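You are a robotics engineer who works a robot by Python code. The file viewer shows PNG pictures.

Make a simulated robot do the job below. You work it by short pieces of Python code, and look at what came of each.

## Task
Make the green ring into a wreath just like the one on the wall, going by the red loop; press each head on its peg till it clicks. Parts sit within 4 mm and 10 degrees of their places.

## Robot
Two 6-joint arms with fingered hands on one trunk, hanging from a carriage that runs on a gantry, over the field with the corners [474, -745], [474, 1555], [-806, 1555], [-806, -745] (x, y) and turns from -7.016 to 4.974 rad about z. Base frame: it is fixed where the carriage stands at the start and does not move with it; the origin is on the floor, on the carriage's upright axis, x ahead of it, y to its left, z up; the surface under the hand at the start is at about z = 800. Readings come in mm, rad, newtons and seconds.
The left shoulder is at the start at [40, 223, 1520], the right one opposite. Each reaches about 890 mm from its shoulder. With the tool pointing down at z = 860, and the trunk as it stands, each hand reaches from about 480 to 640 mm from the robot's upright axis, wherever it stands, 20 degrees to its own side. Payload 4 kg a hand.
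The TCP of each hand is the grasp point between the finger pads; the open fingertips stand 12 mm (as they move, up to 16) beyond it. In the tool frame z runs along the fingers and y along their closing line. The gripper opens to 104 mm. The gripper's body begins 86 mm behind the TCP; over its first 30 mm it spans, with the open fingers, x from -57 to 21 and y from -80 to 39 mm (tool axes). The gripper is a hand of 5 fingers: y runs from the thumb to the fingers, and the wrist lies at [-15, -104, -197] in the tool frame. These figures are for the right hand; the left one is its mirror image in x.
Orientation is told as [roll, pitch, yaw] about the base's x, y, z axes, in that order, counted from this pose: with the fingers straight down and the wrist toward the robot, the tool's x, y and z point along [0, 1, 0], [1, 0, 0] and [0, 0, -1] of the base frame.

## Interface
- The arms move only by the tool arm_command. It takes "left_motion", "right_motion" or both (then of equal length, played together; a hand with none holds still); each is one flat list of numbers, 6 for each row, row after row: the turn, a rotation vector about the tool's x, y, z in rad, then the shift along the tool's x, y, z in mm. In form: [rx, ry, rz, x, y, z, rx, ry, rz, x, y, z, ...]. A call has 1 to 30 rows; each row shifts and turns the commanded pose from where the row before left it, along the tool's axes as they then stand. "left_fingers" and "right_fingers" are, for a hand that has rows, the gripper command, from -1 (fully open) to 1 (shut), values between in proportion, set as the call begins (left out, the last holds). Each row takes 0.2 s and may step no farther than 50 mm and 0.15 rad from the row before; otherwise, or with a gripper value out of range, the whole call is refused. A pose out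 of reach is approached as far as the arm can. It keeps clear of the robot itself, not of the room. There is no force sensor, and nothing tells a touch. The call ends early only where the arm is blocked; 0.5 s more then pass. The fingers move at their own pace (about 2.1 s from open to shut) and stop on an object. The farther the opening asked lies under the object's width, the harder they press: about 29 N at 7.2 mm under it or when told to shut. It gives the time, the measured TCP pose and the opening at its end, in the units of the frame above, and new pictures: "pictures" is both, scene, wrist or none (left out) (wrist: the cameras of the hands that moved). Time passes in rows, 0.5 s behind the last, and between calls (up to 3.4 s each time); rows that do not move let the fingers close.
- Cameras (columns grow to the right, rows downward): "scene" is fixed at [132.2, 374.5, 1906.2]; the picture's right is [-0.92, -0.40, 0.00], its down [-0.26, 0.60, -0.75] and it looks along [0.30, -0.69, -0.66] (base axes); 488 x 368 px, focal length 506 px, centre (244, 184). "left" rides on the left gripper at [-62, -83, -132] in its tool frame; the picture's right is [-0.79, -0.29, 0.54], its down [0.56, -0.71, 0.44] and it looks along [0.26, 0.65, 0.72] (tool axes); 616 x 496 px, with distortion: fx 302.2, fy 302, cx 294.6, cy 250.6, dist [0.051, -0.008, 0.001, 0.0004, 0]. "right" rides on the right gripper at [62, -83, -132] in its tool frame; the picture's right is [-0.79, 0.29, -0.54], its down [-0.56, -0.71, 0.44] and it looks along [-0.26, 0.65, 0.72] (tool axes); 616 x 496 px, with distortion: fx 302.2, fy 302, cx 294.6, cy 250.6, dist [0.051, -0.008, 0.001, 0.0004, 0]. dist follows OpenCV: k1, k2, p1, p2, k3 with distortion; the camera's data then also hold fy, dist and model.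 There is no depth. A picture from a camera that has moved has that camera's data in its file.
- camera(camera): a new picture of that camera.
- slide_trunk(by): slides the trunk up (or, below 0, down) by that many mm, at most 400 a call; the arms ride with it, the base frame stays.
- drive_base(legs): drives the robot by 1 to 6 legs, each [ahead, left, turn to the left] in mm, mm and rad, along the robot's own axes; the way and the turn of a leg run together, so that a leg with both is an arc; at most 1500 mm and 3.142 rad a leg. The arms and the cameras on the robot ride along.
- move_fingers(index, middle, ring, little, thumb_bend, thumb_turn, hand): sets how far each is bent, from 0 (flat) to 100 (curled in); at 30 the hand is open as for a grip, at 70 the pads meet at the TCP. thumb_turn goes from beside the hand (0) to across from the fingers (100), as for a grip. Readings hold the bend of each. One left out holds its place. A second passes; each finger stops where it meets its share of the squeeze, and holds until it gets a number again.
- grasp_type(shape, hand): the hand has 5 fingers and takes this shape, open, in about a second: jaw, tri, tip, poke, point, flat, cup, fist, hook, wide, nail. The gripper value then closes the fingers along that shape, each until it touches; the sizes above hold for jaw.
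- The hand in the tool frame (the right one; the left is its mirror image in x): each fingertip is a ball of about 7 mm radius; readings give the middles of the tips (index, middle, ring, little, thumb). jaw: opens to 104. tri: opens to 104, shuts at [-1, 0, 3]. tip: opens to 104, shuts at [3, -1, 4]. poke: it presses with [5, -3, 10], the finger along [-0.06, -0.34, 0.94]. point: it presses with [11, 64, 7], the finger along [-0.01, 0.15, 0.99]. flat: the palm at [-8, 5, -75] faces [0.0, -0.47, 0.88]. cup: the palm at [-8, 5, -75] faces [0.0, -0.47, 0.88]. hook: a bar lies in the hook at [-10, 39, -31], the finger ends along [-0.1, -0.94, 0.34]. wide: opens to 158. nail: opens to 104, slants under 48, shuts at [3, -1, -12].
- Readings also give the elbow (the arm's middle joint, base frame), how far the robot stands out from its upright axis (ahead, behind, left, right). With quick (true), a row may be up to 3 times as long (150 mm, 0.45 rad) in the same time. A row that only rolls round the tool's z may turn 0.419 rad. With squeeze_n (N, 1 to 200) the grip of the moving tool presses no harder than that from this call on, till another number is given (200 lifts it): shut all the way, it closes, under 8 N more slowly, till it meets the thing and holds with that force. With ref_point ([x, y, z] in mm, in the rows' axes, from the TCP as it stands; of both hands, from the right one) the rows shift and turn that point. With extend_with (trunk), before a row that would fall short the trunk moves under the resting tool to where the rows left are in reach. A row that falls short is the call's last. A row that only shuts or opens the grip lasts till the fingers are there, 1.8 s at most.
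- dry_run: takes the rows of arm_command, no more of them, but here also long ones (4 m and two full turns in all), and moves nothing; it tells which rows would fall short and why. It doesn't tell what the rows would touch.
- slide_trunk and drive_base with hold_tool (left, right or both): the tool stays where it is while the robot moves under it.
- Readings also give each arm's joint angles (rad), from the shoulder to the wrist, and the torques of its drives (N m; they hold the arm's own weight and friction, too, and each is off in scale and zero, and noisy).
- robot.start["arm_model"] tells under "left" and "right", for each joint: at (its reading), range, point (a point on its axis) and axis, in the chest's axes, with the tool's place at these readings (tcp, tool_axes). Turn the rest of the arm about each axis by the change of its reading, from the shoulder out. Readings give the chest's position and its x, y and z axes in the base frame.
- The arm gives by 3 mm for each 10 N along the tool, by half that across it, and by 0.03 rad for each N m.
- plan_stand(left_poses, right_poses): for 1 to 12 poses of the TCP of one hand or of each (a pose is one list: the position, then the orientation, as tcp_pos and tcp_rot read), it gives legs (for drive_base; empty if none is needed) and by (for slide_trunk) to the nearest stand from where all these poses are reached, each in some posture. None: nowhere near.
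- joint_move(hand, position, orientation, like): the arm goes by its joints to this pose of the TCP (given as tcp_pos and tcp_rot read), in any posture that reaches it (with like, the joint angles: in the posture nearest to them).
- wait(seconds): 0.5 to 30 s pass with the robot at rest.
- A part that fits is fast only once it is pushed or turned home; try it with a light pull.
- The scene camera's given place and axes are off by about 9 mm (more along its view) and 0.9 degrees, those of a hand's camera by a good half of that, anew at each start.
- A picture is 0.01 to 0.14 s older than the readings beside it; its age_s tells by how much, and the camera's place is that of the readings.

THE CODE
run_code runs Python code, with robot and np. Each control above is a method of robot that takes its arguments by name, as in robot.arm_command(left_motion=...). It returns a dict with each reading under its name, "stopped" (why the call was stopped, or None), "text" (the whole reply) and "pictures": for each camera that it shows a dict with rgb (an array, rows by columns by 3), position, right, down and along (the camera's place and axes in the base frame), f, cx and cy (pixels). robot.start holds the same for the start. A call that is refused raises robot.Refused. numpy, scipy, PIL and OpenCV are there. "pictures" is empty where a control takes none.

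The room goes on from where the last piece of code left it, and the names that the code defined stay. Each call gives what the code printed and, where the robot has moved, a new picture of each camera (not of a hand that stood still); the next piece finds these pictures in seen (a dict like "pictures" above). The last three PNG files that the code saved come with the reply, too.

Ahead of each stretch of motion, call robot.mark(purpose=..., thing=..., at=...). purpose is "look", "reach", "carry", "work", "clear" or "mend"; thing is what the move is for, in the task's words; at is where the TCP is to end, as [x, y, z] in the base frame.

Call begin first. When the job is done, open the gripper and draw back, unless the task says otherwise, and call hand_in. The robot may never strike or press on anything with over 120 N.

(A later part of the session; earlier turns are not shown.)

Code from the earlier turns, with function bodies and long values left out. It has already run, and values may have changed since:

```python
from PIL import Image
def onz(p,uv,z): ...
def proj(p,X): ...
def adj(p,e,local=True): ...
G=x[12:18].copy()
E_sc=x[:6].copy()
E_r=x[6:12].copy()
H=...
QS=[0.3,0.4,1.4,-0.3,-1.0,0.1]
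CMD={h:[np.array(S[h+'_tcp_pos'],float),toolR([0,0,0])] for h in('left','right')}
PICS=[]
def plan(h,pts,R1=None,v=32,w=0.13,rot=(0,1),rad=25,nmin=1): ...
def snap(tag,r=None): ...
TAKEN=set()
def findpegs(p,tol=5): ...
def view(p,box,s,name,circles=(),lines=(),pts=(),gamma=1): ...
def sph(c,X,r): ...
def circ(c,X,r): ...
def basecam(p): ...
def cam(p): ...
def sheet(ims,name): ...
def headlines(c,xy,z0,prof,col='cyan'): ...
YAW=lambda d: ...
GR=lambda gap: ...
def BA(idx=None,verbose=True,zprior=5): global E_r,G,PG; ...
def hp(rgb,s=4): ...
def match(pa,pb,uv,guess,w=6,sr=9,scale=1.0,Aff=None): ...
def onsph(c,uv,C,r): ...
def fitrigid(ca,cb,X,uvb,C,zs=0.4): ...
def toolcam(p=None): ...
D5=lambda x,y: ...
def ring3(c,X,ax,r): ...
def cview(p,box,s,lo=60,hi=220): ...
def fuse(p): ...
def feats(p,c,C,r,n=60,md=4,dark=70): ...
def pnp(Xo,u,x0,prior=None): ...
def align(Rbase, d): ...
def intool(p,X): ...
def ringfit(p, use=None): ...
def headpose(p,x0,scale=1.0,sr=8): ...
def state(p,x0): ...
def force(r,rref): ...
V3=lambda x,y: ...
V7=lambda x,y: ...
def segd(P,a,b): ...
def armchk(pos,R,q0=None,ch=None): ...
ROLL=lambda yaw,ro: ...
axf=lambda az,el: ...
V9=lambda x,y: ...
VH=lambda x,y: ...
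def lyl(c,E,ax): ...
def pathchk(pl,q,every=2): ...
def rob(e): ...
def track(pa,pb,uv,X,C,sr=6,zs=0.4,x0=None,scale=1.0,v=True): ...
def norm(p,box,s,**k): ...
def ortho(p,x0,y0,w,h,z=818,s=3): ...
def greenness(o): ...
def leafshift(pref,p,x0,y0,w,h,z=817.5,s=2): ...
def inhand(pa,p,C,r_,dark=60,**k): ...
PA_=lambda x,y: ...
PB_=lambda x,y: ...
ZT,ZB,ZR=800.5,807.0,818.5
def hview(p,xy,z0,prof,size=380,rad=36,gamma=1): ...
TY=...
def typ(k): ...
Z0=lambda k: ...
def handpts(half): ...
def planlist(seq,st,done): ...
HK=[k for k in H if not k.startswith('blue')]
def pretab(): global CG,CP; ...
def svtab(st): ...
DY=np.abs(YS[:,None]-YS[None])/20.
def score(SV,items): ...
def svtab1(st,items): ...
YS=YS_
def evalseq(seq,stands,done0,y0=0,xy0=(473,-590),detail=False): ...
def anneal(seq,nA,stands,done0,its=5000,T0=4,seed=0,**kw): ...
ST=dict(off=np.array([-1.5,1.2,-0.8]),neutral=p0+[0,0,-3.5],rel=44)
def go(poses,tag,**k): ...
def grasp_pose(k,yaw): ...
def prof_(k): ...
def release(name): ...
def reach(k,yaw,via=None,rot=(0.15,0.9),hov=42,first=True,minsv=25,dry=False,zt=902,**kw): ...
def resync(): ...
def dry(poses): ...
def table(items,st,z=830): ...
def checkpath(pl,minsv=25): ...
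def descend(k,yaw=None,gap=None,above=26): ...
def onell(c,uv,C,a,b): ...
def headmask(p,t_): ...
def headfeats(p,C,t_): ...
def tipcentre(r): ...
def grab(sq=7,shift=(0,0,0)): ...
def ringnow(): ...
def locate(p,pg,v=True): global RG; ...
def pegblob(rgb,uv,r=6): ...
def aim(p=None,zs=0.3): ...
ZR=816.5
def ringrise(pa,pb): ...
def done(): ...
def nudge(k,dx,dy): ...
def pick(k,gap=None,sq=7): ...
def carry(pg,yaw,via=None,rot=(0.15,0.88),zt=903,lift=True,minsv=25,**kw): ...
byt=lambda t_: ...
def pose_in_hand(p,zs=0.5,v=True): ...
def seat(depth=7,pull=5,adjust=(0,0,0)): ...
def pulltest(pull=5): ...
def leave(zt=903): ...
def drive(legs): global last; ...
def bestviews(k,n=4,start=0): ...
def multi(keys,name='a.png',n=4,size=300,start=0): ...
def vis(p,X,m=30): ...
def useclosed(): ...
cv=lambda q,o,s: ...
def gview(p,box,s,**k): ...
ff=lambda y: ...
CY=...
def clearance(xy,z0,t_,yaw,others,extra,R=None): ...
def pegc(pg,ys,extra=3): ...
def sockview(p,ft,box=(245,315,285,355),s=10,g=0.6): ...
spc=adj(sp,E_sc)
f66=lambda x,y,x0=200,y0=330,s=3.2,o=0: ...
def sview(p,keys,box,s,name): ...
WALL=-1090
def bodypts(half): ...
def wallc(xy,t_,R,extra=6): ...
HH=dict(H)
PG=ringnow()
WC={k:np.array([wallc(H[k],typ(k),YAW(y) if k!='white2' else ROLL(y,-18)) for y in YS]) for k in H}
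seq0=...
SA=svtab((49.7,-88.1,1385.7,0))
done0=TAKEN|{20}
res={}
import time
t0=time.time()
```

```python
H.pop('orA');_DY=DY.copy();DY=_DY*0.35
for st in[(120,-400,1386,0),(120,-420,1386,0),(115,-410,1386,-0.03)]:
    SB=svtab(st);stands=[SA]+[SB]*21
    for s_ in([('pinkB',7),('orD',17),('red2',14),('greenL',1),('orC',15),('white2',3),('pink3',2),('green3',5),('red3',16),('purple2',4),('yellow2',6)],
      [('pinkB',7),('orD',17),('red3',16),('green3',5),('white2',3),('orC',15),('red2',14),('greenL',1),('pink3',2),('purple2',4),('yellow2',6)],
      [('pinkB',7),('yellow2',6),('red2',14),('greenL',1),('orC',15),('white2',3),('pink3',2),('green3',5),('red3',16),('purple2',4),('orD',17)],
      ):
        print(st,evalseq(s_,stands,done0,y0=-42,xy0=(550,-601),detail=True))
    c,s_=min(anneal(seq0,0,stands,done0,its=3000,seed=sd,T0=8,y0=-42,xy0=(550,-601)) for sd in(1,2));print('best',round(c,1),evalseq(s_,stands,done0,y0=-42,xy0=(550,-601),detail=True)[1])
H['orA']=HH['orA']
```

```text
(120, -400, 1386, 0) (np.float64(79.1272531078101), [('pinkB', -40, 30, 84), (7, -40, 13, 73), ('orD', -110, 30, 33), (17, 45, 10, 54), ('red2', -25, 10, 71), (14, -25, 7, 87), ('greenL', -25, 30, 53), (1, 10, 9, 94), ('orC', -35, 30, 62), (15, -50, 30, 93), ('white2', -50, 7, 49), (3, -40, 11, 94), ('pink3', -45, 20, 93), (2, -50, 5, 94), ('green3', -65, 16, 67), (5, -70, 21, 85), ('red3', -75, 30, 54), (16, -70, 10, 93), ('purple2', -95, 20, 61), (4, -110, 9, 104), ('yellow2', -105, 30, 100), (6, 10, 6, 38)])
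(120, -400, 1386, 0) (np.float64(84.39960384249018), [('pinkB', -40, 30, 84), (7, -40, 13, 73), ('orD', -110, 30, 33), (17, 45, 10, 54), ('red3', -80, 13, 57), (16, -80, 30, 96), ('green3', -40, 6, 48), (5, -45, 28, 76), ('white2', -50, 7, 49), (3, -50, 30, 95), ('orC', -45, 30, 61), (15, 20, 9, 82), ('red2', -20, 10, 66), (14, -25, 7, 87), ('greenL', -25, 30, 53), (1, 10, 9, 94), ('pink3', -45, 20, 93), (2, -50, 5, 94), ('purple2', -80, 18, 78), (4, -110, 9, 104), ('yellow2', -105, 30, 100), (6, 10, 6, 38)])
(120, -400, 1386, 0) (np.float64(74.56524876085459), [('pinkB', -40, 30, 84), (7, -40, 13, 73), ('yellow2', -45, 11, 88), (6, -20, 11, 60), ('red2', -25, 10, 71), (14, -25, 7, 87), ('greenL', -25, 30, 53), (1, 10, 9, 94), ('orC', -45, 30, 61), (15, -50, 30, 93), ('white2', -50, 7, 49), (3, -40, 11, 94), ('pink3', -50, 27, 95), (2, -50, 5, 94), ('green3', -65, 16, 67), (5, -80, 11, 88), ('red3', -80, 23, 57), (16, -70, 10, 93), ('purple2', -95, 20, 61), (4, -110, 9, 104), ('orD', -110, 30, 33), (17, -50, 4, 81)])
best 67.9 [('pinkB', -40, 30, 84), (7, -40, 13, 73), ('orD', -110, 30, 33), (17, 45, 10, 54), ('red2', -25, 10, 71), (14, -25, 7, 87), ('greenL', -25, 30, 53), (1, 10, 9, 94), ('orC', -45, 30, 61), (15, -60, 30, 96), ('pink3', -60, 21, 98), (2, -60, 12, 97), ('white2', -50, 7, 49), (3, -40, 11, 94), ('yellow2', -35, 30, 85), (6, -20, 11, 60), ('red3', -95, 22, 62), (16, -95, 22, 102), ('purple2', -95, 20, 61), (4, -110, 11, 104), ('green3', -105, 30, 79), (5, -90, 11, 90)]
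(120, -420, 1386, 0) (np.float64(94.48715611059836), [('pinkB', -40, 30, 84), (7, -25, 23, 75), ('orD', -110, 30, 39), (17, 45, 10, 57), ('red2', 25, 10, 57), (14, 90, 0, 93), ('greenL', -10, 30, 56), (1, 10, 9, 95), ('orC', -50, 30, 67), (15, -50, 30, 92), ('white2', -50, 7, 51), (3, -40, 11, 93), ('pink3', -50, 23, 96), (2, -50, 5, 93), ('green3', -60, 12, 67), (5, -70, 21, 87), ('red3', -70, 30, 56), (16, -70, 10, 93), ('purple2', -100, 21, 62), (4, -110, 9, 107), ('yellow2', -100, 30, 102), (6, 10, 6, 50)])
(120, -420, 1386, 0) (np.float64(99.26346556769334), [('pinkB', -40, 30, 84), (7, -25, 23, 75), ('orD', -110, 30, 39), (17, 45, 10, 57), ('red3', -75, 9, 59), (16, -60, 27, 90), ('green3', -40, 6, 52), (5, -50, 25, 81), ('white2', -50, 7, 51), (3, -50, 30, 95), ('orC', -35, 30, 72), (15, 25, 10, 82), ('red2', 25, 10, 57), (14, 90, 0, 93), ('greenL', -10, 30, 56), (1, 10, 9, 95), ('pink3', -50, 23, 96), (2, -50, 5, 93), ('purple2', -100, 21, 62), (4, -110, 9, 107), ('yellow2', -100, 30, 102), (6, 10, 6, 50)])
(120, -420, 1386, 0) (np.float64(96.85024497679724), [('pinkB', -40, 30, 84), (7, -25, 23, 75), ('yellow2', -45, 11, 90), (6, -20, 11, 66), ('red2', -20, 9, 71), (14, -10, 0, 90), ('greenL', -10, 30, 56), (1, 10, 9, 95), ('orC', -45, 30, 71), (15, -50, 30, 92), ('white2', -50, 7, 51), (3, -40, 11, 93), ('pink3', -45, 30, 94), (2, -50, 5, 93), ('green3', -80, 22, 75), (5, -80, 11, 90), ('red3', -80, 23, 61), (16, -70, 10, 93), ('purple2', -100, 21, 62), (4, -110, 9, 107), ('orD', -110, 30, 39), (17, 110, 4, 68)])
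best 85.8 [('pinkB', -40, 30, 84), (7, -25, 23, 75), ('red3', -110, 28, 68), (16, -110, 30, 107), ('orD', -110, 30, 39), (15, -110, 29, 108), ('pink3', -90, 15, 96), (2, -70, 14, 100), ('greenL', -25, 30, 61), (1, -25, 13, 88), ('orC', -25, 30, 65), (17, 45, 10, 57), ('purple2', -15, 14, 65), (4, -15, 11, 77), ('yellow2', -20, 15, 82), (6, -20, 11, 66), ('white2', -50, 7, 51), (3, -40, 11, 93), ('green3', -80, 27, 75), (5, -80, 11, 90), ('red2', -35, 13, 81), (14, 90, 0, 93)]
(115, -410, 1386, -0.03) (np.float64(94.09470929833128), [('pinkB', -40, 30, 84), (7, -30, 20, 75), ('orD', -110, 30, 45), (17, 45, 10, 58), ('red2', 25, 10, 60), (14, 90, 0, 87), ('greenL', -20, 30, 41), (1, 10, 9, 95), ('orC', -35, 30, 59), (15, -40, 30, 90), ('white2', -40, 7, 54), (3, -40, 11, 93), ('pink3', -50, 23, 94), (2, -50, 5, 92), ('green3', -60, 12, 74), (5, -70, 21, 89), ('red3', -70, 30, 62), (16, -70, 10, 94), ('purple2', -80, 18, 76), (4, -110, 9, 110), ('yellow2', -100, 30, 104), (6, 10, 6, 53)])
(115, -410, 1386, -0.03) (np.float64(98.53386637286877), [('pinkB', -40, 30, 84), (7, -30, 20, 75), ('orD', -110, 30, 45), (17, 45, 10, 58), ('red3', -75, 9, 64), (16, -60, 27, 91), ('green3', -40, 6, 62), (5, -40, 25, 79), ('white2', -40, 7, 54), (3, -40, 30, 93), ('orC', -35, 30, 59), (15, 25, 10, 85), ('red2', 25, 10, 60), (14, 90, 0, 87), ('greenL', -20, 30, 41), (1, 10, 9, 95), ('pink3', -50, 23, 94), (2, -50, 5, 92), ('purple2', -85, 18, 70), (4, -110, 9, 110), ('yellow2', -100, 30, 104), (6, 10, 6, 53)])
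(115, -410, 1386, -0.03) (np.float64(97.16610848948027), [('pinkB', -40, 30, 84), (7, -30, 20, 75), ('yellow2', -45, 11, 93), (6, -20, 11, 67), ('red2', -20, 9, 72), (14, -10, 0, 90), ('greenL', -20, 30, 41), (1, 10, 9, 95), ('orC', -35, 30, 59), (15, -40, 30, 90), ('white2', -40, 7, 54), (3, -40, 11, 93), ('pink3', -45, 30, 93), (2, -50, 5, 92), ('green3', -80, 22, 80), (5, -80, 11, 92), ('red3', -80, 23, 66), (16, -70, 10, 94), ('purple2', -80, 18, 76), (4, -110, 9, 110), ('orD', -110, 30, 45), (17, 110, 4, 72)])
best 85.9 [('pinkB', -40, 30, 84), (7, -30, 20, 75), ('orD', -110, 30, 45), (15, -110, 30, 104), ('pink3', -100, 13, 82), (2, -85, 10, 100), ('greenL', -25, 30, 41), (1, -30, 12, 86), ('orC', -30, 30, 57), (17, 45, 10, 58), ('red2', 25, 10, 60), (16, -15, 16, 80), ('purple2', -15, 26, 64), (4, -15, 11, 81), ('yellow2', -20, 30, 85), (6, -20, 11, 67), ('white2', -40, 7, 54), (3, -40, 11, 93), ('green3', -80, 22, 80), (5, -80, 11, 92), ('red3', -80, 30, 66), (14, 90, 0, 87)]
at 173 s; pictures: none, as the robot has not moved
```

```python
H.pop('orA')
def cg(pg,dn):return np.min([c for m,c in CG[pg].items() if m in dn]+[np.full(len(YS),30.)],0)
SB=svtab((120,-400,1386,0));idx=slice(0,36,1)
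np.set_printoptions(linewidth=250)
print('yaw   ',YS[idx])
for pg,ex in[(17,[]),(17,[7]),(17,[6,7,16]),(7,[]),(7,[17]),(7,[17,6]),(6,[17,7]),(6,[17,7,5]),(14,[]),(2,[]),(15,[2]),(3,[2,15]),(3,[15])]:
    print(pg,ex,'\n   c  ',cg(pg,done0|set(ex)).round().astype(int)[idx])
for k in(17,7,6,'orD','red3'):print(k,'\n   sv ',SB[k].round().astype(int)[idx])
stands=[SA]+[SB]*21;DY=_DY*0.6
for s_ in([('pinkB',2),('orD',17),('pink3',7),('red2',14),('greenL',1),('orC',15),('white2',3),('green3',5),('red3',16),('purple2',4),('yellow2',6)],
  [('pinkB',7),('red2',14),('greenL',1),('orC',15),('pink3',2),('white2',3),('green3',5),('red3',16),('orD',17),('purple2',4),('yellow2',6)],
  [('pinkB',2),('red2',14),('greenL',1),('orC',15),('white2',3),('red3',16),('orD',17),('purple2',4),('green3',5),('yellow2',6),('pink3',7)]):print(evalseq(s_,stands,done0,y0=-42,xy0=(550,-601),detail=True))
H['orA']=HH['orA']
```

```text
yaw    [-110 -105 -100  -95  -90  -85  -80  -75  -70  -65  -60  -55  -50  -45  -40  -35  -30  -25  -20  -15  -10   -5    0    5   10   15   20   25   30   35   40   45   50   55   60   65]
17 [] 
   c   [30 28 27 26 25 25 26 27 25 24 23 23 23 23 24 25 27 29 30 30 30 30 30 30 30 30 30 30 30 30 30 29 26 23 20 18]
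17 [7] 
   c   [16 17 17 17 18 19 19 17 14 12  9  7  4  2  0 -2 -4 -6 -7 -7 -7 -7 -7 -7 -5 -4 -2  1  3  5  8 10 13 15 18 18]
17 [6, 7, 16] 
   c   [-12 -12 -12 -12 -12 -10  -9  -6  -3   0   3   6   4   2   0  -2  -4  -6  -7  -7  -7  -7  -7  -7  -5  -4  -2   1   1  -1  -4  -6  -8  -9  -9  -9]
7 [] 
   c   [ -2  -5  -7  -8  -8  -8  -8  -7  -5  -3   0   3   7  10  13  17  20  24  27  30  30  30  30  30  29  26  23  20  17  13   9   5   1  -3  -8 -11]
7 [17] 
   c   [ -2  -5  -7  -8  -8  -8  -8  -7  -5  -3   0   3  -1  -5  -9 -13 -15 -17 -17 -15 -14 -15 -17 -17 -14 -12  -8  -4  -1   3   3   3   1  -3  -8 -11]
7 [17, 6] 
   c   [ -2  -5  -7  -8  -9 -11 -11 -11 -11 -11 -11 -11 -11 -11 -11 -13 -15 -17 -17 -15 -14 -15 -17 -17 -14 -12  -8  -4  -1   3   3   3   1  -3  -8 -11]
6 [17, 7] 
   c   [-11 -11  -9  -6  -4  -1   0  -2  -3  -4  -4  -4  -3  -1   1   3   6   9  12  15  18  18  15  12   9   6   2  -1  -5  -9 -12 -15 -15 -15 -15 -13]
6 [17, 7, 5] 
   c   [-11 -11  -9  -6  -4  -1   0  -2  -3  -6  -7  -8  -8  -8  -7  -6  -8  -8  -8  -7  -6  -4  -1   3   6   6   2  -1  -5  -9 -12 -15 -15 -15 -15 -13]
14 [] 
   c   [ -5  -2   1   4   7  10  13  15  18  21  23  23  21  18  16  13  11   8   5   2  -1  -4  -8 -12 -14 -16 -17 -17 -17 -16 -16 -16 -17 -17 -16 -16]
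2 [] 
   c   [30 30 30 30 30 30 30 30 30 30 30 30 30 30 30 30 30 30 30 30 30 30 30 30 30 30 30 30 30 30 30 30 30 30 30 30]
15 [2] 
   c   [24 23 20 18 15 12 10  7  5  2 -1 -4 -6 -8 -9 -9 -9 -9 -9 -9 -9 -9 -9 -9 -9 -9 -8 -6 -4 -1  2  5  7 10 13 15]
3 [2, 15] 
   c   [-2 -5 -7 -9 -9 -9 -9 -8 -6 -4 -1  2  5  8 11 14 17 19 16 12  9  6  3  1 -1 -3 -4 -4 -4 -3 -2 -4 -4 -4 -7 -9]
3 [15] 
   c   [-2 -5 -7 -9 -9 -9 -9 -8 -6 -4 -1  2  5  8 11 14 17 20 23 26 29 30 30 29 26 23 20 17 14 11  8  5  1 -3 -7 -9]
17 
   sv  [ 0  0  0  0  0  0  0  0  0  0  0  0 81 81 81 80 79 78 75 72 70 67 65 64 62 61 60 59 58 57 56 55 54 53 53 53]
7 
   sv  [ 0  0  0  0  0  0  0  0  0  0  0  0  0  0 74 74 75 74 71 68 65 62 60 58 56 54 53 51 50 48 47 45 44 42 41 41]
6 
   sv  [90 90 90 89 88 87 85 84 83 82 81 80 79 77 74 71 68 64 60 57 53 50 46 43 39 35 32 29 26 23 20 18 15  0 21 26]
orD 
   sv  [33 31 27 22 13  0  0  0  0  0  0  0  0  0  0  0  0  0  0  0  0  0  0  0  0  0  0  0  0  0  0  0  0  0  0  0]
red3 
   sv  [65 65 64 63 61 60 57 55 52 48 43 37 30 20  0  0  0  0  0  0  0  0  0  0  0  0  0  0  0  0  0  0  0  0  0  0]
(np.float64(99.35030259542052), [('pinkB', -50, 30, 85), (2, -110, 30, 90), ('orD', -110, 30, 33), (17, -50, 22, 81), ('pink3', -35, 13, 90), (7, 35, 3, 48), ('red2', -25, 10, 71), (14, -25, 7, 87), ('greenL', -25, 30, 53), (1, 10, 9, 94), ('orC', -45, 30, 61), (15, -80, 9, 105), ('white2', -50, 7, 49), (3, -40, 11, 94), ('green3', -75, 22, 71), (5, -75, 21, 86), ('red3', -75, 30, 54), (16, -70, 10, 93), ('purple2', -80, 18, 78), (4, -110, 9, 104), ('yellow2', -100, 30, 100), (6, 10, 6, 38)])
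(np.float64(85.03241914459053), [('pinkB', -40, 30, 84), (7, -40, 13, 73), ('red2', -25, 10, 71), (14, -25, 7, 87), ('greenL', -25, 30, 53), (1, 10, 9, 94), ('orC', -45, 30, 61), (15, -55, 30, 95), ('pink3', -55, 24, 97), (2, -55, 8, 96), ('white2', -50, 7, 49), (3, -40, 11, 94), ('green3', -75, 22, 71), (5, -75, 30, 86), ('red3', -75, 23, 54), (16, -70, 10, 93), ('orD', -110, 30, 33), (17, 45, 10, 54), ('purple2', -95, 20, 61), (4, -110, 9, 104), ('yellow2', -110, 30, 100), (6, 10, 6, 38)])
(np.float64(95.01229551161447), [('pinkB', -40, 30, 84), (2, -40, 30, 92), ('red2', -25, 10, 71), (14, -25, 7, 87), ('greenL', -25, 30, 53), (1, 10, 9, 94), ('orC', -45, 30, 61), (15, -80, 9, 105), ('white2', -50, 7, 49), (3, -40, 11, 94), ('red3', -110, 28, 65), (16, -110, 30, 105), ('orD', -110, 30, 33), (17, -50, 15, 81), ('purple2', -80, 18, 78), (4, -110, 11, 104), ('green3', -105, 30, 79), (5, -75, 17, 86), ('yellow2', -70, 29, 95), (6, 10, 6, 38), ('pink3', 10, 30, 70), (7, 35, 3, 48)])
at 173 s; pictures: none, as the robot has not moved
```

```python
for b0 in[(50,-340,1386,0),(50,-320,1386,0),(70,-350,1386,0),(50,-360,1386,0)]:
    S0=svtab(b0)
    for n0,s_ in((3,[('pinkB',7),('orD',17),('red3',16),('red2',14),('greenL',1),('orC',15),('pink3',2),('white2',3),('yellow2',6),('green3',5),('purple2',4)]),
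              (4,[('pinkB',7),('orD',17),('red3',16),('yellow2',6),('red2',14),('greenL',1),('orC',15),('pink3',2),('white2',3),('green3',5),('purple2',4)]),
              (5,[('pinkB',7),('orD',17),('red3',16),('yellow2',6),('red2',14),('greenL',1),('orC',15),('pink3',2),('white2',3),('purple2',4),('green3',5)])):
        stands=[SA]+[S0]*(2*n0-1)+[SB]*(22-2*n0)
        print(b0,n0,evalseq(s_,stands,done0,y0=-42,xy0=(550,-601),detail=True))
H['orA']=HH['orA']
```

```text
(50, -340, 1386, 0) 3 (np.float64(64.12722393947254), [('pinkB', -45, 30, 84), (7, -45, 9, 80), ('orD', -105, 30, 52), (17, -105, 16, 104), ('red3', -100, 25, 78), (16, -90, 30, 106), ('red2', -25, 10, 71), (14, -25, 7, 87), ('greenL', -25, 30, 53), (1, 10, 9, 94), ('orC', -40, 30, 63), (15, -55, 30, 95), ('pink3', -55, 24, 97), (2, -55, 8, 96), ('white2', -50, 7, 49), (3, -35, 14, 93), ('yellow2', -35, 30, 85), (6, -20, 11, 60), ('green3', -65, 19, 67), (5, -80, 11, 88), ('purple2', -95, 20, 61), (4, -110, 9, 104)])
(50, -340, 1386, 0) 4 (np.float64(63.880843071718594), [('pinkB', -45, 30, 84), (7, -45, 9, 80), ('orD', -105, 30, 52), (17, -100, 16, 103), ('red3', -90, 19, 76), (16, -75, 30, 101), ('yellow2', -45, 11, 88), (6, -20, 11, 63), ('red2', -25, 10, 71), (14, -25, 7, 87), ('greenL', -25, 30, 53), (1, 10, 9, 94), ('orC', -40, 30, 63), (15, -55, 30, 95), ('pink3', -55, 24, 97), (2, -55, 8, 96), ('white2', -50, 7, 49), (3, -40, 11, 94), ('green3', -80, 27, 73), (5, -80, 11, 88), ('purple2', -95, 20, 61), (4, -110, 9, 104)])
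(50, -340, 1386, 0) 5 (np.float64(62.96244828615265), [('pinkB', -45, 30, 84), (7, -45, 9, 80), ('orD', -105, 30, 52), (17, -100, 16, 103), ('red3', -90, 19, 76), (16, -75, 30, 101), ('yellow2', -45, 11, 88), (6, -20, 11, 63), ('red2', -25, 10, 60), (14, -30, 10, 89), ('greenL', -25, 30, 53), (1, 10, 9, 94), ('orC', -40, 30, 63), (15, -55, 30, 95), ('pink3', -55, 24, 97), (2, -55, 8, 96), ('white2', -50, 7, 49), (3, -40, 11, 94), ('purple2', -95, 20, 61), (4, -110, 11, 104), ('green3', -110, 30, 79), (5, -90, 11, 90)])
(50, -320, 1386, 0) 3 (np.float64(64.2479495733229), [('pinkB', -45, 30, 84), (7, -45, 9, 77), ('orD', -105, 30, 51), (17, -105, 16, 102), ('red3', -105, 27, 77), (16, -105, 29, 105), ('red2', -25, 10, 71), (14, -25, 7, 87), ('greenL', -25, 30, 53), (1, 10, 9, 94), ('orC', -40, 30, 63), (15, -55, 30, 95), ('pink3', -55, 24, 97), (2, -55, 8, 96), ('white2', -50, 7, 49), (3, -35, 14, 93), ('yellow2', -35, 30, 85), (6, -20, 11, 60), ('green3', -65, 19, 67), (5, -80, 11, 88), ('purple2', -95, 20, 61), (4, -110, 9, 104)])
(50, -320, 1386, 0) 4 (np.float64(64.04633272593486), [('pinkB', -45, 30, 84), (7, -45, 9, 77), ('orD', -105, 30, 51), (17, -105, 16, 102), ('red3', -105, 27, 77), (16, -105, 29, 105), ('yellow2', -45, 11, 85), (6, -20, 11, 57), ('red2', -25, 10, 71), (14, -25, 7, 87), ('greenL', -25, 30, 53), (1, 10, 9, 94), ('orC', -45, 30, 61), (15, -55, 30, 95), ('pink3', -55, 24, 97), (2, -55, 8, 96), ('white2', -50, 7, 49), (3, -40, 11, 94), ('green3', -80, 27, 73), (5, -80, 11, 88), ('purple2', -95, 20, 61), (4, -110, 9, 104)])
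(50, -320, 1386, 0) 5 (np.float64(63.22293398373456), [('pinkB', -45, 30, 84), (7, -45, 9, 77), ('orD', -105, 30, 51), (17, -105, 16, 102), ('red3', -105, 27, 77), (16, -105, 29, 105), ('yellow2', -45, 11, 85), (6, -20, 11, 57), ('red2', -30, 9, 58), (14, -30, 10, 89), ('greenL', -25, 30, 53), (1, 10, 9, 94), ('orC', -40, 30, 63), (15, -55, 30, 95), ('pink3', -55, 24, 97), (2, -55, 8, 96), ('white2', -50, 7, 49), (3, -40, 11, 94), ('purple2', -95, 20, 61), (4, -110, 11, 104), ('green3', -110, 30, 79), (5, -90, 11, 90)])
(70, -350, 1386, 0) 3 (np.float64(65.31247208814091), [('pinkB', -45, 30, 84), (7, -45, 9, 79), ('orD', -110, 30, 47), (17, -110, 16, 102), ('red3', -90, 19, 71), (16, -70, 30, 97), ('red2', -25, 10, 71), (14, -25, 7, 87), ('greenL', -25, 30, 53), (1, 10, 9, 94), ('orC', -40, 30, 63), (15, -55, 30, 95), ('pink3', -55, 24, 97), (2, -55, 8, 96), ('white2', -50, 7, 49), (3, -35, 14, 93), ('yellow2', -35, 30, 85), (6, -20, 11, 60), ('green3', -90, 30, 76), (5, -90, 11, 90), ('purple2', -95, 20, 61), (4, -110, 9, 104)])
(70, -350, 1386, 0) 4 (np.float64(65.0752312033721), [('pinkB', -45, 30, 84), (7, -45, 9, 79), ('orD', -110, 30, 47), (17, -110, 16, 102), ('red3', -110, 30, 75), (16, -90, 30, 104), ('yellow2', -45, 11, 90), (6, -20, 11, 58), ('red2', -25, 10, 71), (14, -25, 7, 87), ('greenL', -25, 30, 53), (1, 10, 9, 94), ('orC', -40, 30, 63), (15, -55, 30, 95), ('pink3', -55, 24, 97), (2, -55, 8, 96), ('white2', -50, 7, 49), (3, -40, 11, 94), ('green3', -80, 27, 73), (5, -80, 11, 88), ('purple2', -95, 20, 61), (4, -110, 9, 104)])
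(70, -350, 1386, 0) 5 (np.float64(64.15683641780615), [('pinkB', -45, 30, 84), (7, -45, 9, 79), ('orD', -110, 30, 47), (17, -110, 16, 102), ('red3', -110, 30, 75), (16, -90, 30, 104), ('yellow2', -45, 11, 90), (6, -20, 11, 58), ('red2', -25, 10, 63), (14, -30, 10, 89), ('greenL', -25, 30, 53), (1, 10, 9, 94), ('orC', -40, 30, 63), (15, -55, 30, 95), ('pink3', -55, 24, 97), (2, -55, 8, 96), ('white2', -50, 7, 49), (3, -40, 11, 94), ('purple2', -95, 20, 61), (4, -110, 11, 104), ('green3', -110, 30, 79), (5, -90, 11, 90)])
(50, -360, 1386, 0) 3 (np.float64(63.8934025211918), [('pinkB', -45, 30, 84), (7, -45, 9, 82), ('orD', -100, 30, 52), (17, -95, 17, 103), ('red3', -85, 16, 76), (16, -70, 30, 100), ('red2', -25, 10, 71), (14, -25, 7, 87), ('greenL', -25, 30, 53), (1, 10, 9, 94), ('orC', -40, 30, 63), (15, -55, 30, 95), ('pink3', -55, 24, 97), (2, -55, 8, 96), ('white2', -50, 7, 49), (3, -35, 14, 93), ('yellow2', -35, 30, 85), (6, -20, 11, 60), ('green3', -65, 19, 67), (5, -80, 11, 88), ('purple2', -95, 20, 61), (4, -110, 9, 104)])
(50, -360, 1386, 0) 4 (np.float64(63.64702165343786), [('pinkB', -45, 30, 84), (7, -45, 9, 82), ('orD', -100, 30, 52), (17, -100, 16, 104), ('red3', -100, 25, 80), (16, -90, 30, 107), ('yellow2', -45, 11, 90), (6, -20, 11, 67), ('red2', -25, 10, 71), (14, -25, 7, 87), ('greenL', -25, 30, 53), (1, 10, 9, 94), ('orC', -40, 30, 63), (15, -55, 30, 95), ('pink3', -55, 24, 97), (2, -55, 8, 96), ('white2', -50, 7, 49), (3, -40, 11, 94), ('green3', -80, 27, 73), (5, -80, 11, 88), ('purple2', -95, 20, 61), (4, -110, 9, 104)])
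(50, -360, 1386, 0) 5 (np.float64(62.72862686787191), [('pinkB', -45, 30, 84), (7, -45, 9, 82), ('orD', -100, 30, 52), (17, -100, 16, 104), ('red3', -100, 25, 80), (16, -90, 30, 107), ('yellow2', -45, 11, 90), (6, -20, 11, 67), ('red2', -25, 10, 65), (14, -30, 10, 88), ('greenL', -25, 30, 53), (1, 10, 9, 94), ('orC', -40, 30, 63), (15, -55, 30, 95), ('pink3', -55, 24, 97), (2, -55, 8, 96), ('white2', -50, 7, 49), (3, -40, 11, 94), ('purple2', -95, 20, 61), (4, -110, 11, 104), ('green3', -110, 30, 79), (5, -90, 11, 90)])
at 173 s; pictures: none, as the robot has not moved
```

```python
DY=_DY;np.set_printoptions(linewidth=160)
print(np.round(ringnow()[[7,8,17,6],:2]))
done();reach('pinkB',-45,zt=906)
sheet([Image.open('a.png').copy(),view(ST['hov'],(0,0,616,496),1.0,None)],'a.png')
```

```text
[[ 352. -716.]
 [ 351. -653.]
 [ 403. -726.]
 [ 381. -773.]]
t 174.1 stop None tcp [ 550.3 -601.   848.3] meas-cmd [ 0.1  0.3 -1.8] drot(deg) [-0.2  0.1  0.1] gap 30.5
path: rows 14 err 0.0 sv 86 dq 0.11 elbow y -456 hoop 302
t 178.1 stop None tcp [ 388.3 -407.7  879.1] meas-cmd [-0.6  1.3 -0.8] drot(deg) [-0.2 -0.   0. ] gap 38.9
at 178 s; pictures: scene, right, a.png
```

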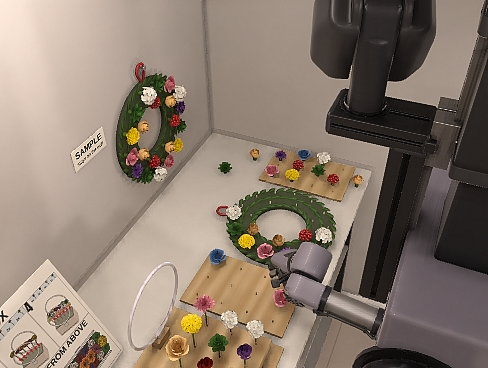

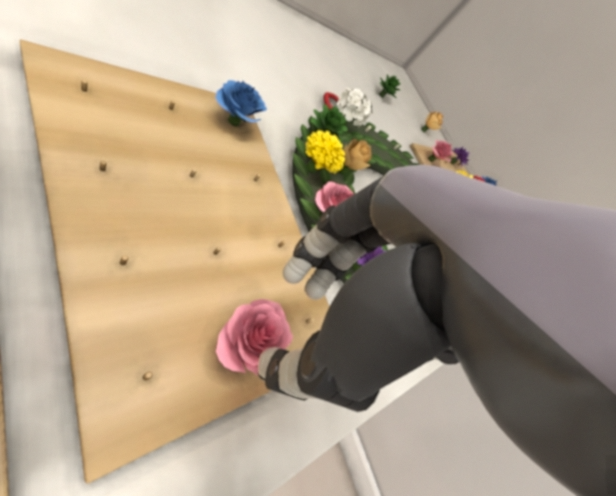

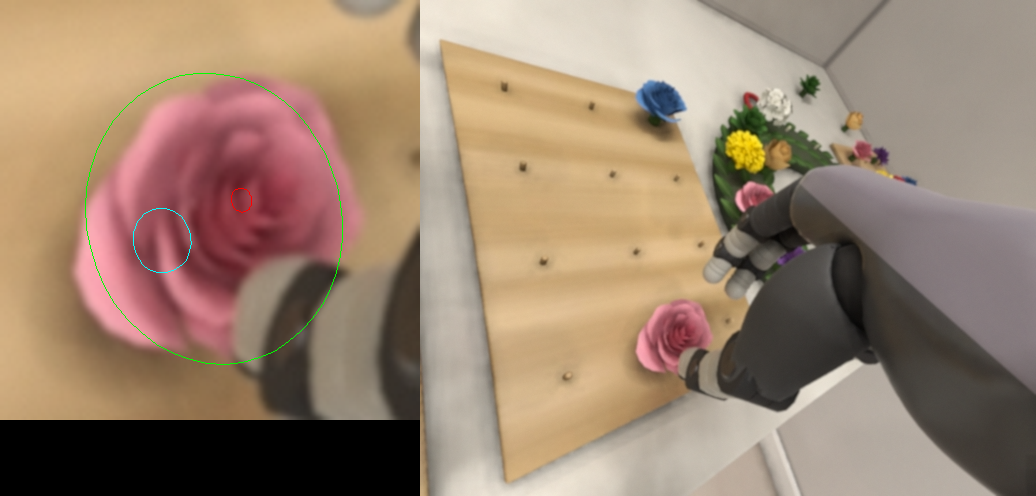

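```python
print(pegc(7,range(-55,-15,5)))
if pick('pinkB'):
    P7=ringnow()[7];robot.mark(purpose='carry',thing='pink head',at=[float(P7[0]),float(P7[1]),846.])
    p0,R=CMD['right'];pl=plan('right',[[p0[0],p0[1],909]],v=25);checkpath(pl);go(pl,'lift',pic='none')
    drive([[0,-272,0]])
    carry(7,-38,lift=False,zt=905,rot=(0,0.85))
```

```text
{-55: np.float64(3.4), -50: np.float64(6.7), -45: np.float64(10.1), -40: np.float64(13.5), -35: np.float64(17.0), -30: np.float64(20.4), -25: np.float64(23.9), -20: np.float64(27.2)}
path: rows 4 err 0.0 sv 85 dq 0.05 elbow y -285 hoop 323
t 179.3 stop None tcp [ 390.9 -410.1  837.1] meas-cmd [ 1.1 -0.5 -0.8] drot(deg) [-0.2 -0.   0. ] gap 60.0
head in tool [-0.9 -3.3  5.5]
t 181.2 stop None tcp [ 390.7 -410.2  837.2] meas-cmd [ 0.9 -0.6 -0.7] drot(deg) [-0.2  0.  -0. ] gap 41.3
track n 35 of 38 cost 9 shift [-0.7  0.2 -0.2] rot [ 0.7 -1.   1. ] sd [0.7 1.  0.3]
centre [-1.6 -3.1  5.4] foot [-2.  -3.5 30.4] tips: centre, r, z [-1.7 -2.7 22.5  3.9] gap 41.3
GRIP OK
path: rows 4 err 0.0 sv 84 dq 0.08 elbow y -283 hoop 325
t 182.5 stop None tcp [ 390.6 -407.2  907.5] meas-cmd [ 0.8  2.4 -1.5] drot(deg) [-0.2  0.  -0. ] gap 40.7
drove None [49.5, -353.1, 1385.2] [389.1, -671.5, 906.8] [490.8, -27.5, 1126.2]
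path: rows 3 err 0.0 sv 84 dq 0.15 elbow y -627 hoop 486
t 186.4 stop None tcp [ 354.  -717.   876.3] meas-cmd [-1.4 -0.7 -2.9] drot(deg) [ 0.2 -0.  -0.2] gap 41.4
track n 29 of 38 cost 25 shift [-0.9  0.4 -0.2] rot [ 1.2 -0.7  1.6] sd [1.  1.1 0.5]
centre [-1.8 -2.9  5.4] foot [-2.1 -3.5 30.4] tips: centre, r, z [-1.7 -2.5 22.3  3.8] gap 41.4
pegs seen [14, 15, 16, 17] shift at peg [-1.5 -1.3 -0.1] turn 0.99 cost 2.4
to go [  0.2  -1.7 -22.7]
tilt 0.8
at 186 s; pictures: scene, right, left, b.png, a.png
```

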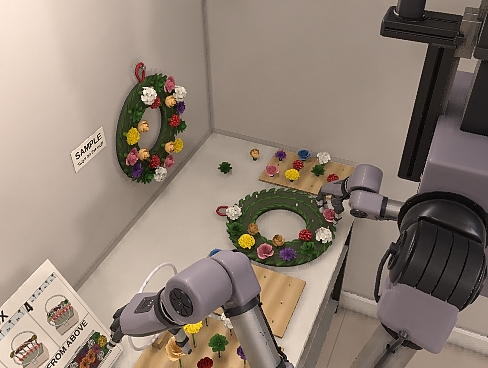

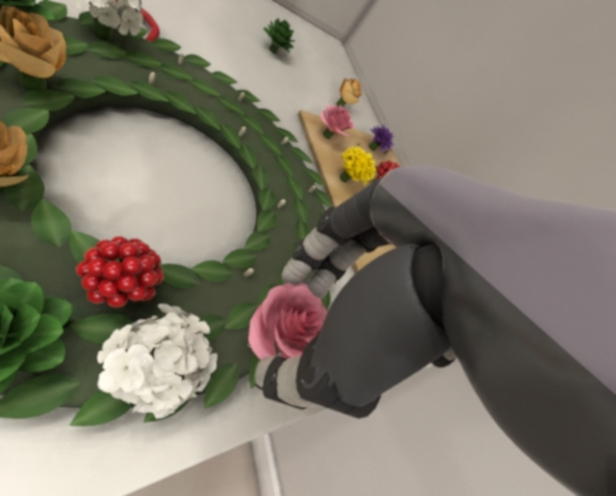

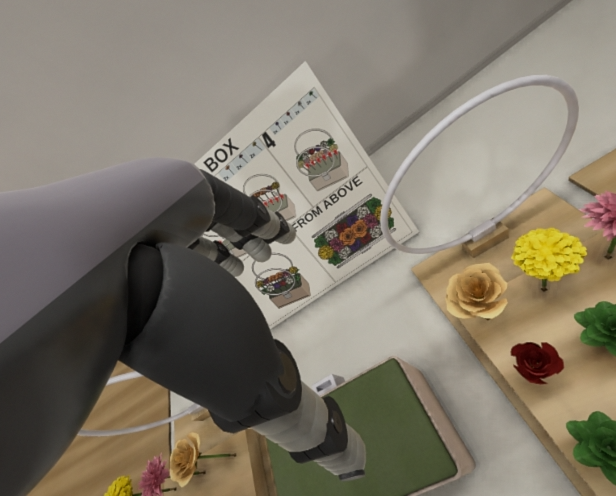

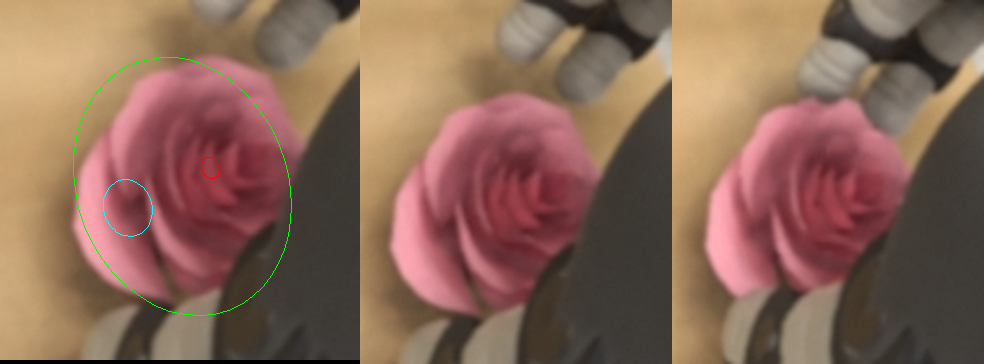

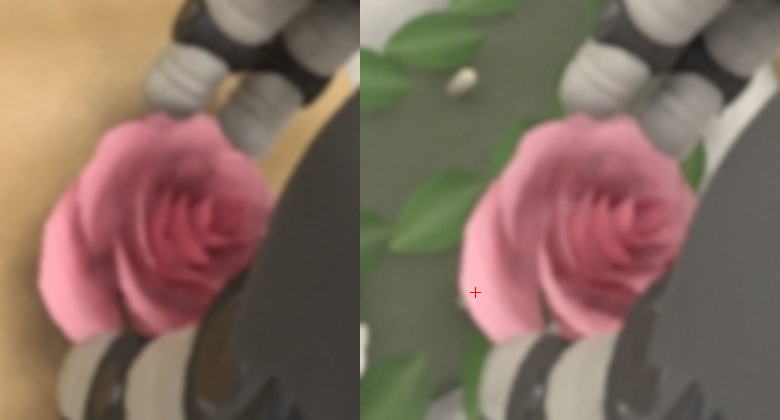

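```python
p=ST['hp'];c=adj(p,E_r);P=ringnow();L=[]
for i in range(21):
    if i not in TAKEN:L.append((proj(c,[P[i],P[i]-[0,0,G[2]-ZR]]),'red'))
print(G,p['pegs_'])
sheet([view(p,(130,40,350,220),4,None,lines=L),view(p,(220,180,340,380),4,None,lines=L)],'a.png')
```

```text
[ 494.1 -684.8  824.   142.7   97.6    0. ] {14: array([151.4,  76.2]), 15: array([242.1, 130.1]), 16: array([281.7, 202. ]), 17: array([249.2, 271. ])}
at 186 s; pictures: a.png
```

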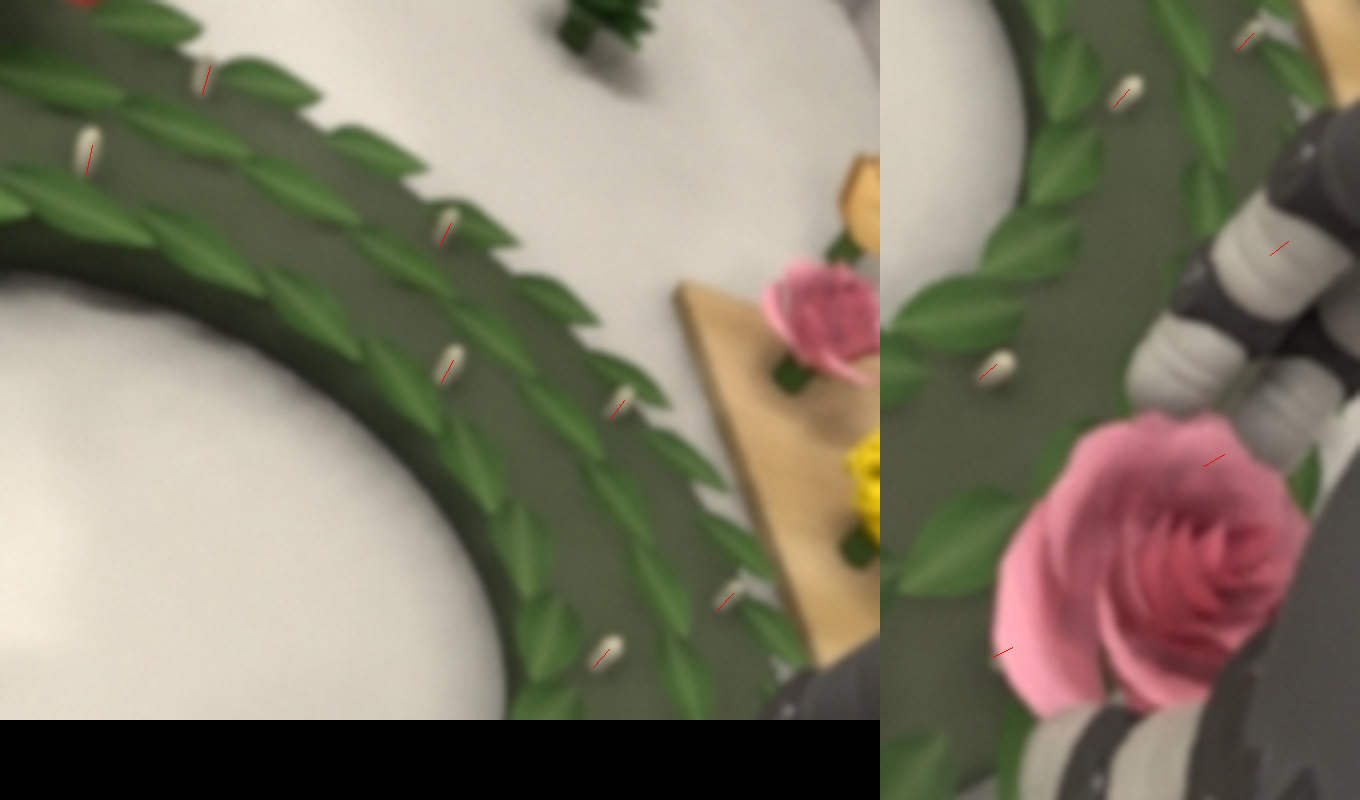

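```python
if seat(depth=7.5):
    ST['rel']+=2;done();reach('orD',-100,zt=906)
    sheet([Image.open('a.png').copy(),view(ST['hov'],(0,0,616,496),1.0,None)],'a.png')
```

```text
t 188.3 stop None tcp [ 355.5 -717.5  843.1] meas-cmd [-0.1  0.5  3.1] drot(deg) [ 0.  -0.1 -0.3] gap 41.8
press force [-2.7  3.1 10.5] went down -33.9 seat at -31.6 slip [-0.4  0.4  0.8] [-1.5 -0.6 -1.3]
t 189.2 stop None tcp [ 354.3 -717.1  850. ] meas-cmd [-1.3  0.9 -2.5] drot(deg) [ 0.1  0.  -0.1] gap 41.1
pull force [-0.1 -0.2 -1.5] hand rose 7.6 rise against the ring (2.4, 23) head in grip [ 0.1 -0.1  1.2] tilt 1.3
HOLDS
t 190.1 stop None tcp [ 354.4 -717.6  845.4] meas-cmd [-1.2  0.4 -2.1] drot(deg) [-0.  -0.1 -0.2] gap 41.1
path: rows 15 err 0.0 sv 54 dq 0.16 elbow y -831 hoop 523
t 194.4 stop None tcp [ 322.8 -971.4  876.8] meas-cmd [-0.7 -0.6 -2.5] drot(deg) [ 0.1 -0.1  0. ] gap 51.8
at 194 s; pictures: scene, right, b.png, a.png
```

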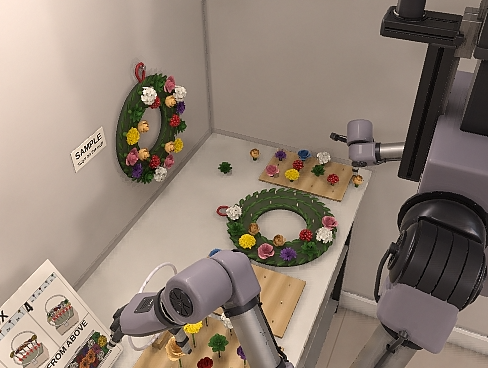

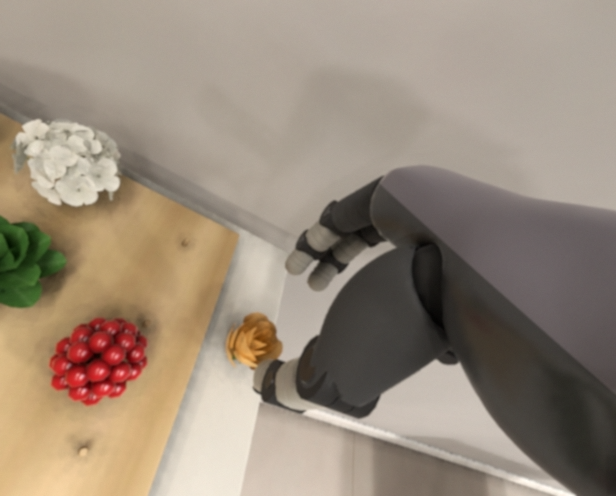

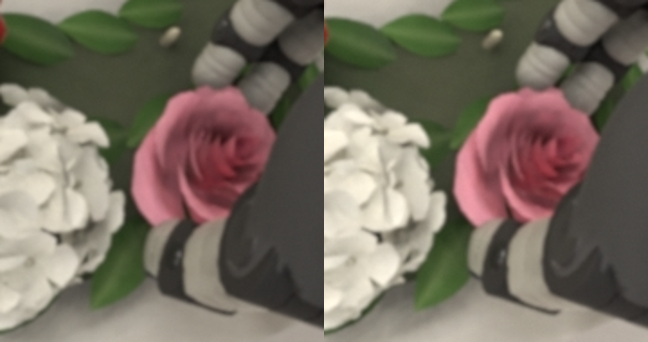

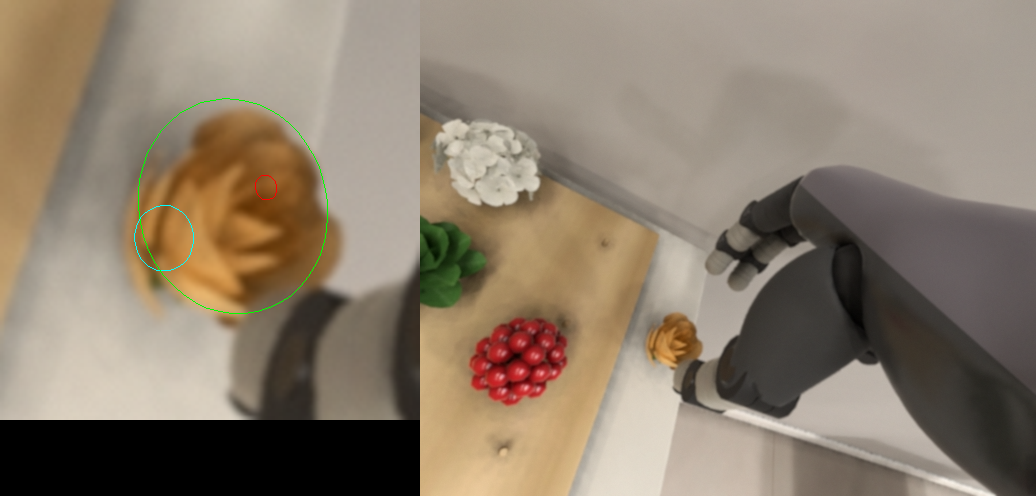

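```python
p=ST['hov'];s=robot.camera(camera='scene');sp=s['pictures']['scene'];spc=adj(sp,E_sc)
sheet([hview(byt('hov orA'),HH['orA'],ZT,prof_('orA'),420,38),hview(p,H['orD'],ZT,prof_('orD'),420,38),hview(byt('at orA'),HH['orA'],ZT,prof_('orA'),420,38)],'a.png')
multi(['red3','white2','green3','yellow2','greenL'],'b.png',size=280,start=len(PICS)-8)
print(onz(cam(p),(240,231),ZB),onz(cam(p),(290,250),ZT))
```

```text
red3 [87]
white2 [87]
green3 []
yellow2 []
greenL [83, 81, 84, 80]
[[  348.7 -1059.3   807. ]] [[  295.2 -1071.8   800.5]]
at 194 s; pictures: a.png, b.png
```

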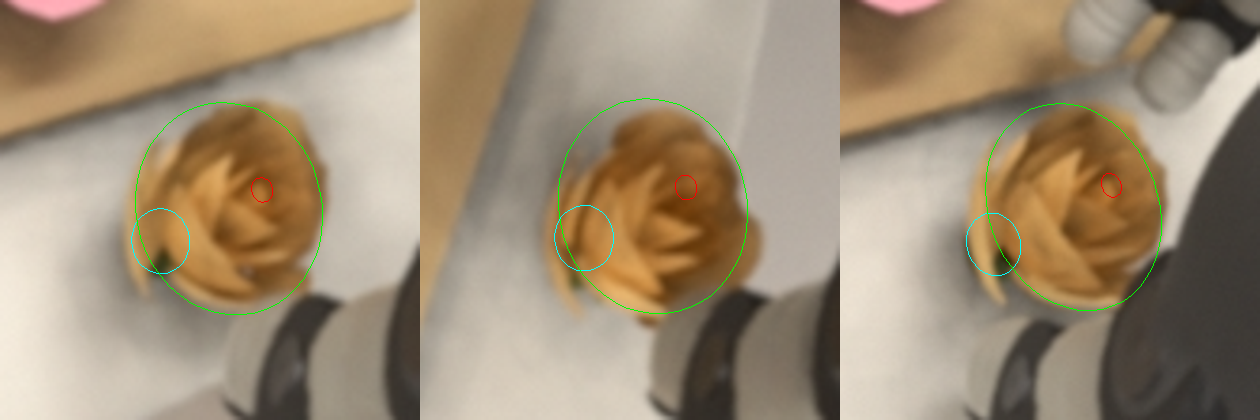

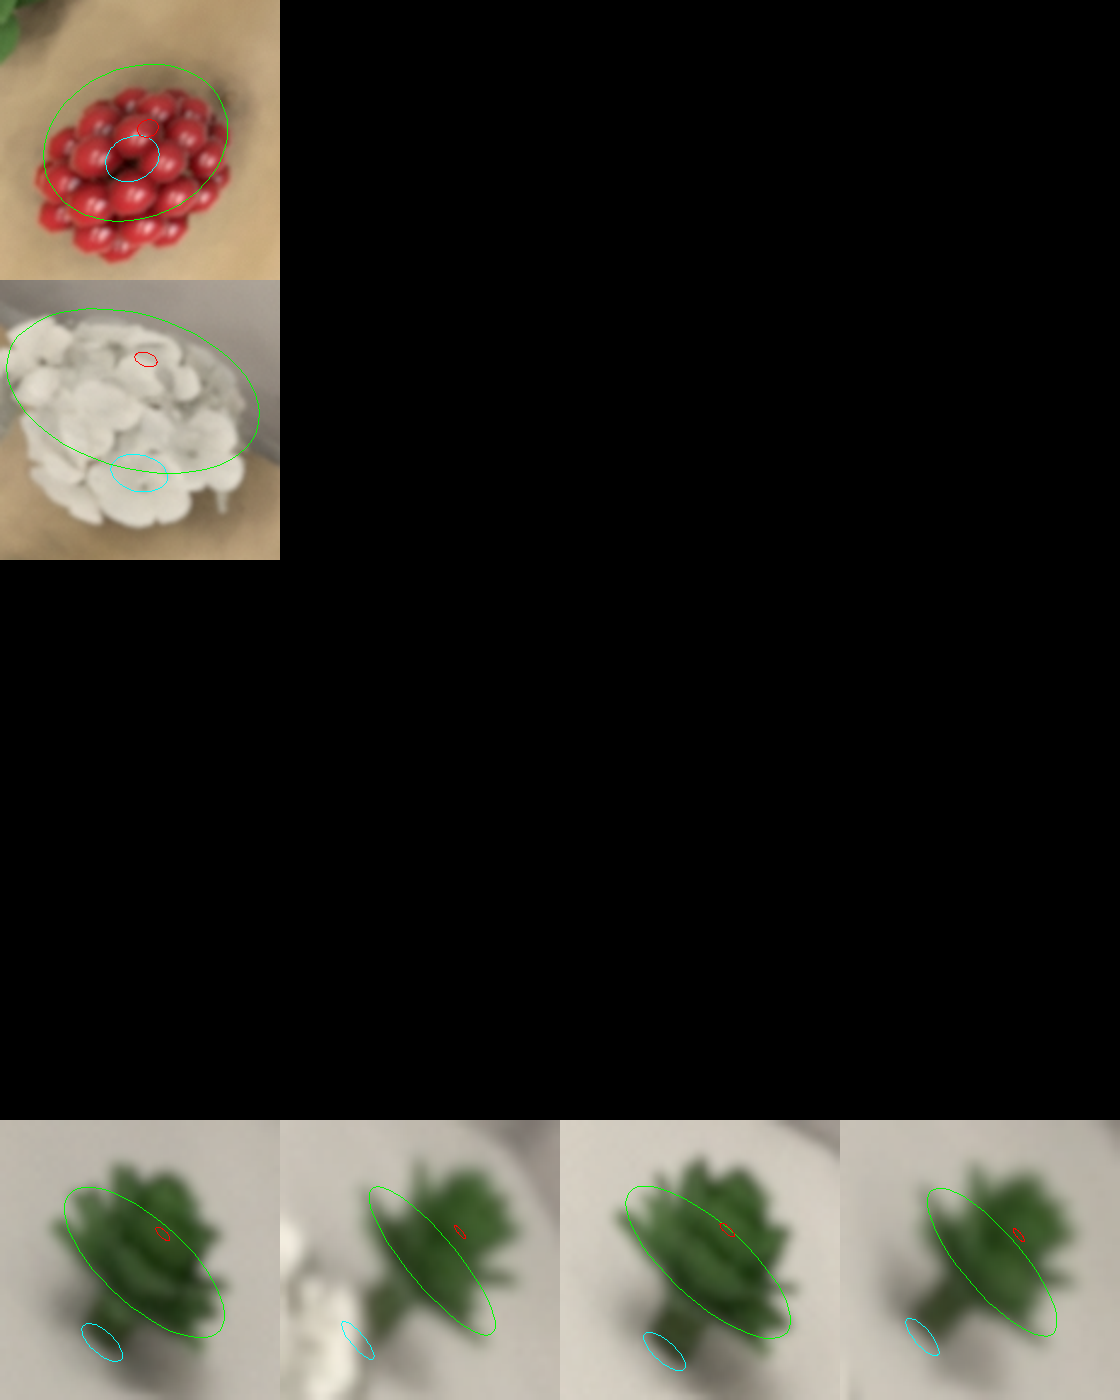

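```python
def fixh(k,p,du,dv,size=420,rad=38):
    c=cam(p);X=np.r_[H[k],Z0(k)+22];w=int(302*rad/((X-c['position'])@c['along']));s=size/(2*w);z=Z0(k)+TY[typ(k)][1]
    u=proj(c,np.r_[H[k],z])[0]+np.array([du,dv])/s;n=onz(c,u,z)[0,:2];print(k,np.round(H[k],1),'->',n);H[k]=tuple(n)
fixh('orD',p,1,13);fixh('red3',p,-3,33,280,36)
sheet([hview(p,H['orD'],ZT,prof_('orD'),380,38),hview(p,H['red3'],ZB,prof_('red3'),380,38),hview(PICS[0],H['red3'],ZB,prof_('red3'),380,38),hview(PICS[67],H['red3'],ZB,prof_('red3'),380,38)],'a.png')
sheet([hview(byt('hov red1'),ST['was'] if 0 else H['red3'],ZB,prof_('red3'),10,38) if 0 else view(p,(0,90,260,470),3,None)],'b.png')
```

```text
orD [ 322 -969] -> [ 321.2 -967. ]
red3 [ 400 -939] -> [ 397.  -931.9]
at 194 s; pictures: a.png, b.png
```

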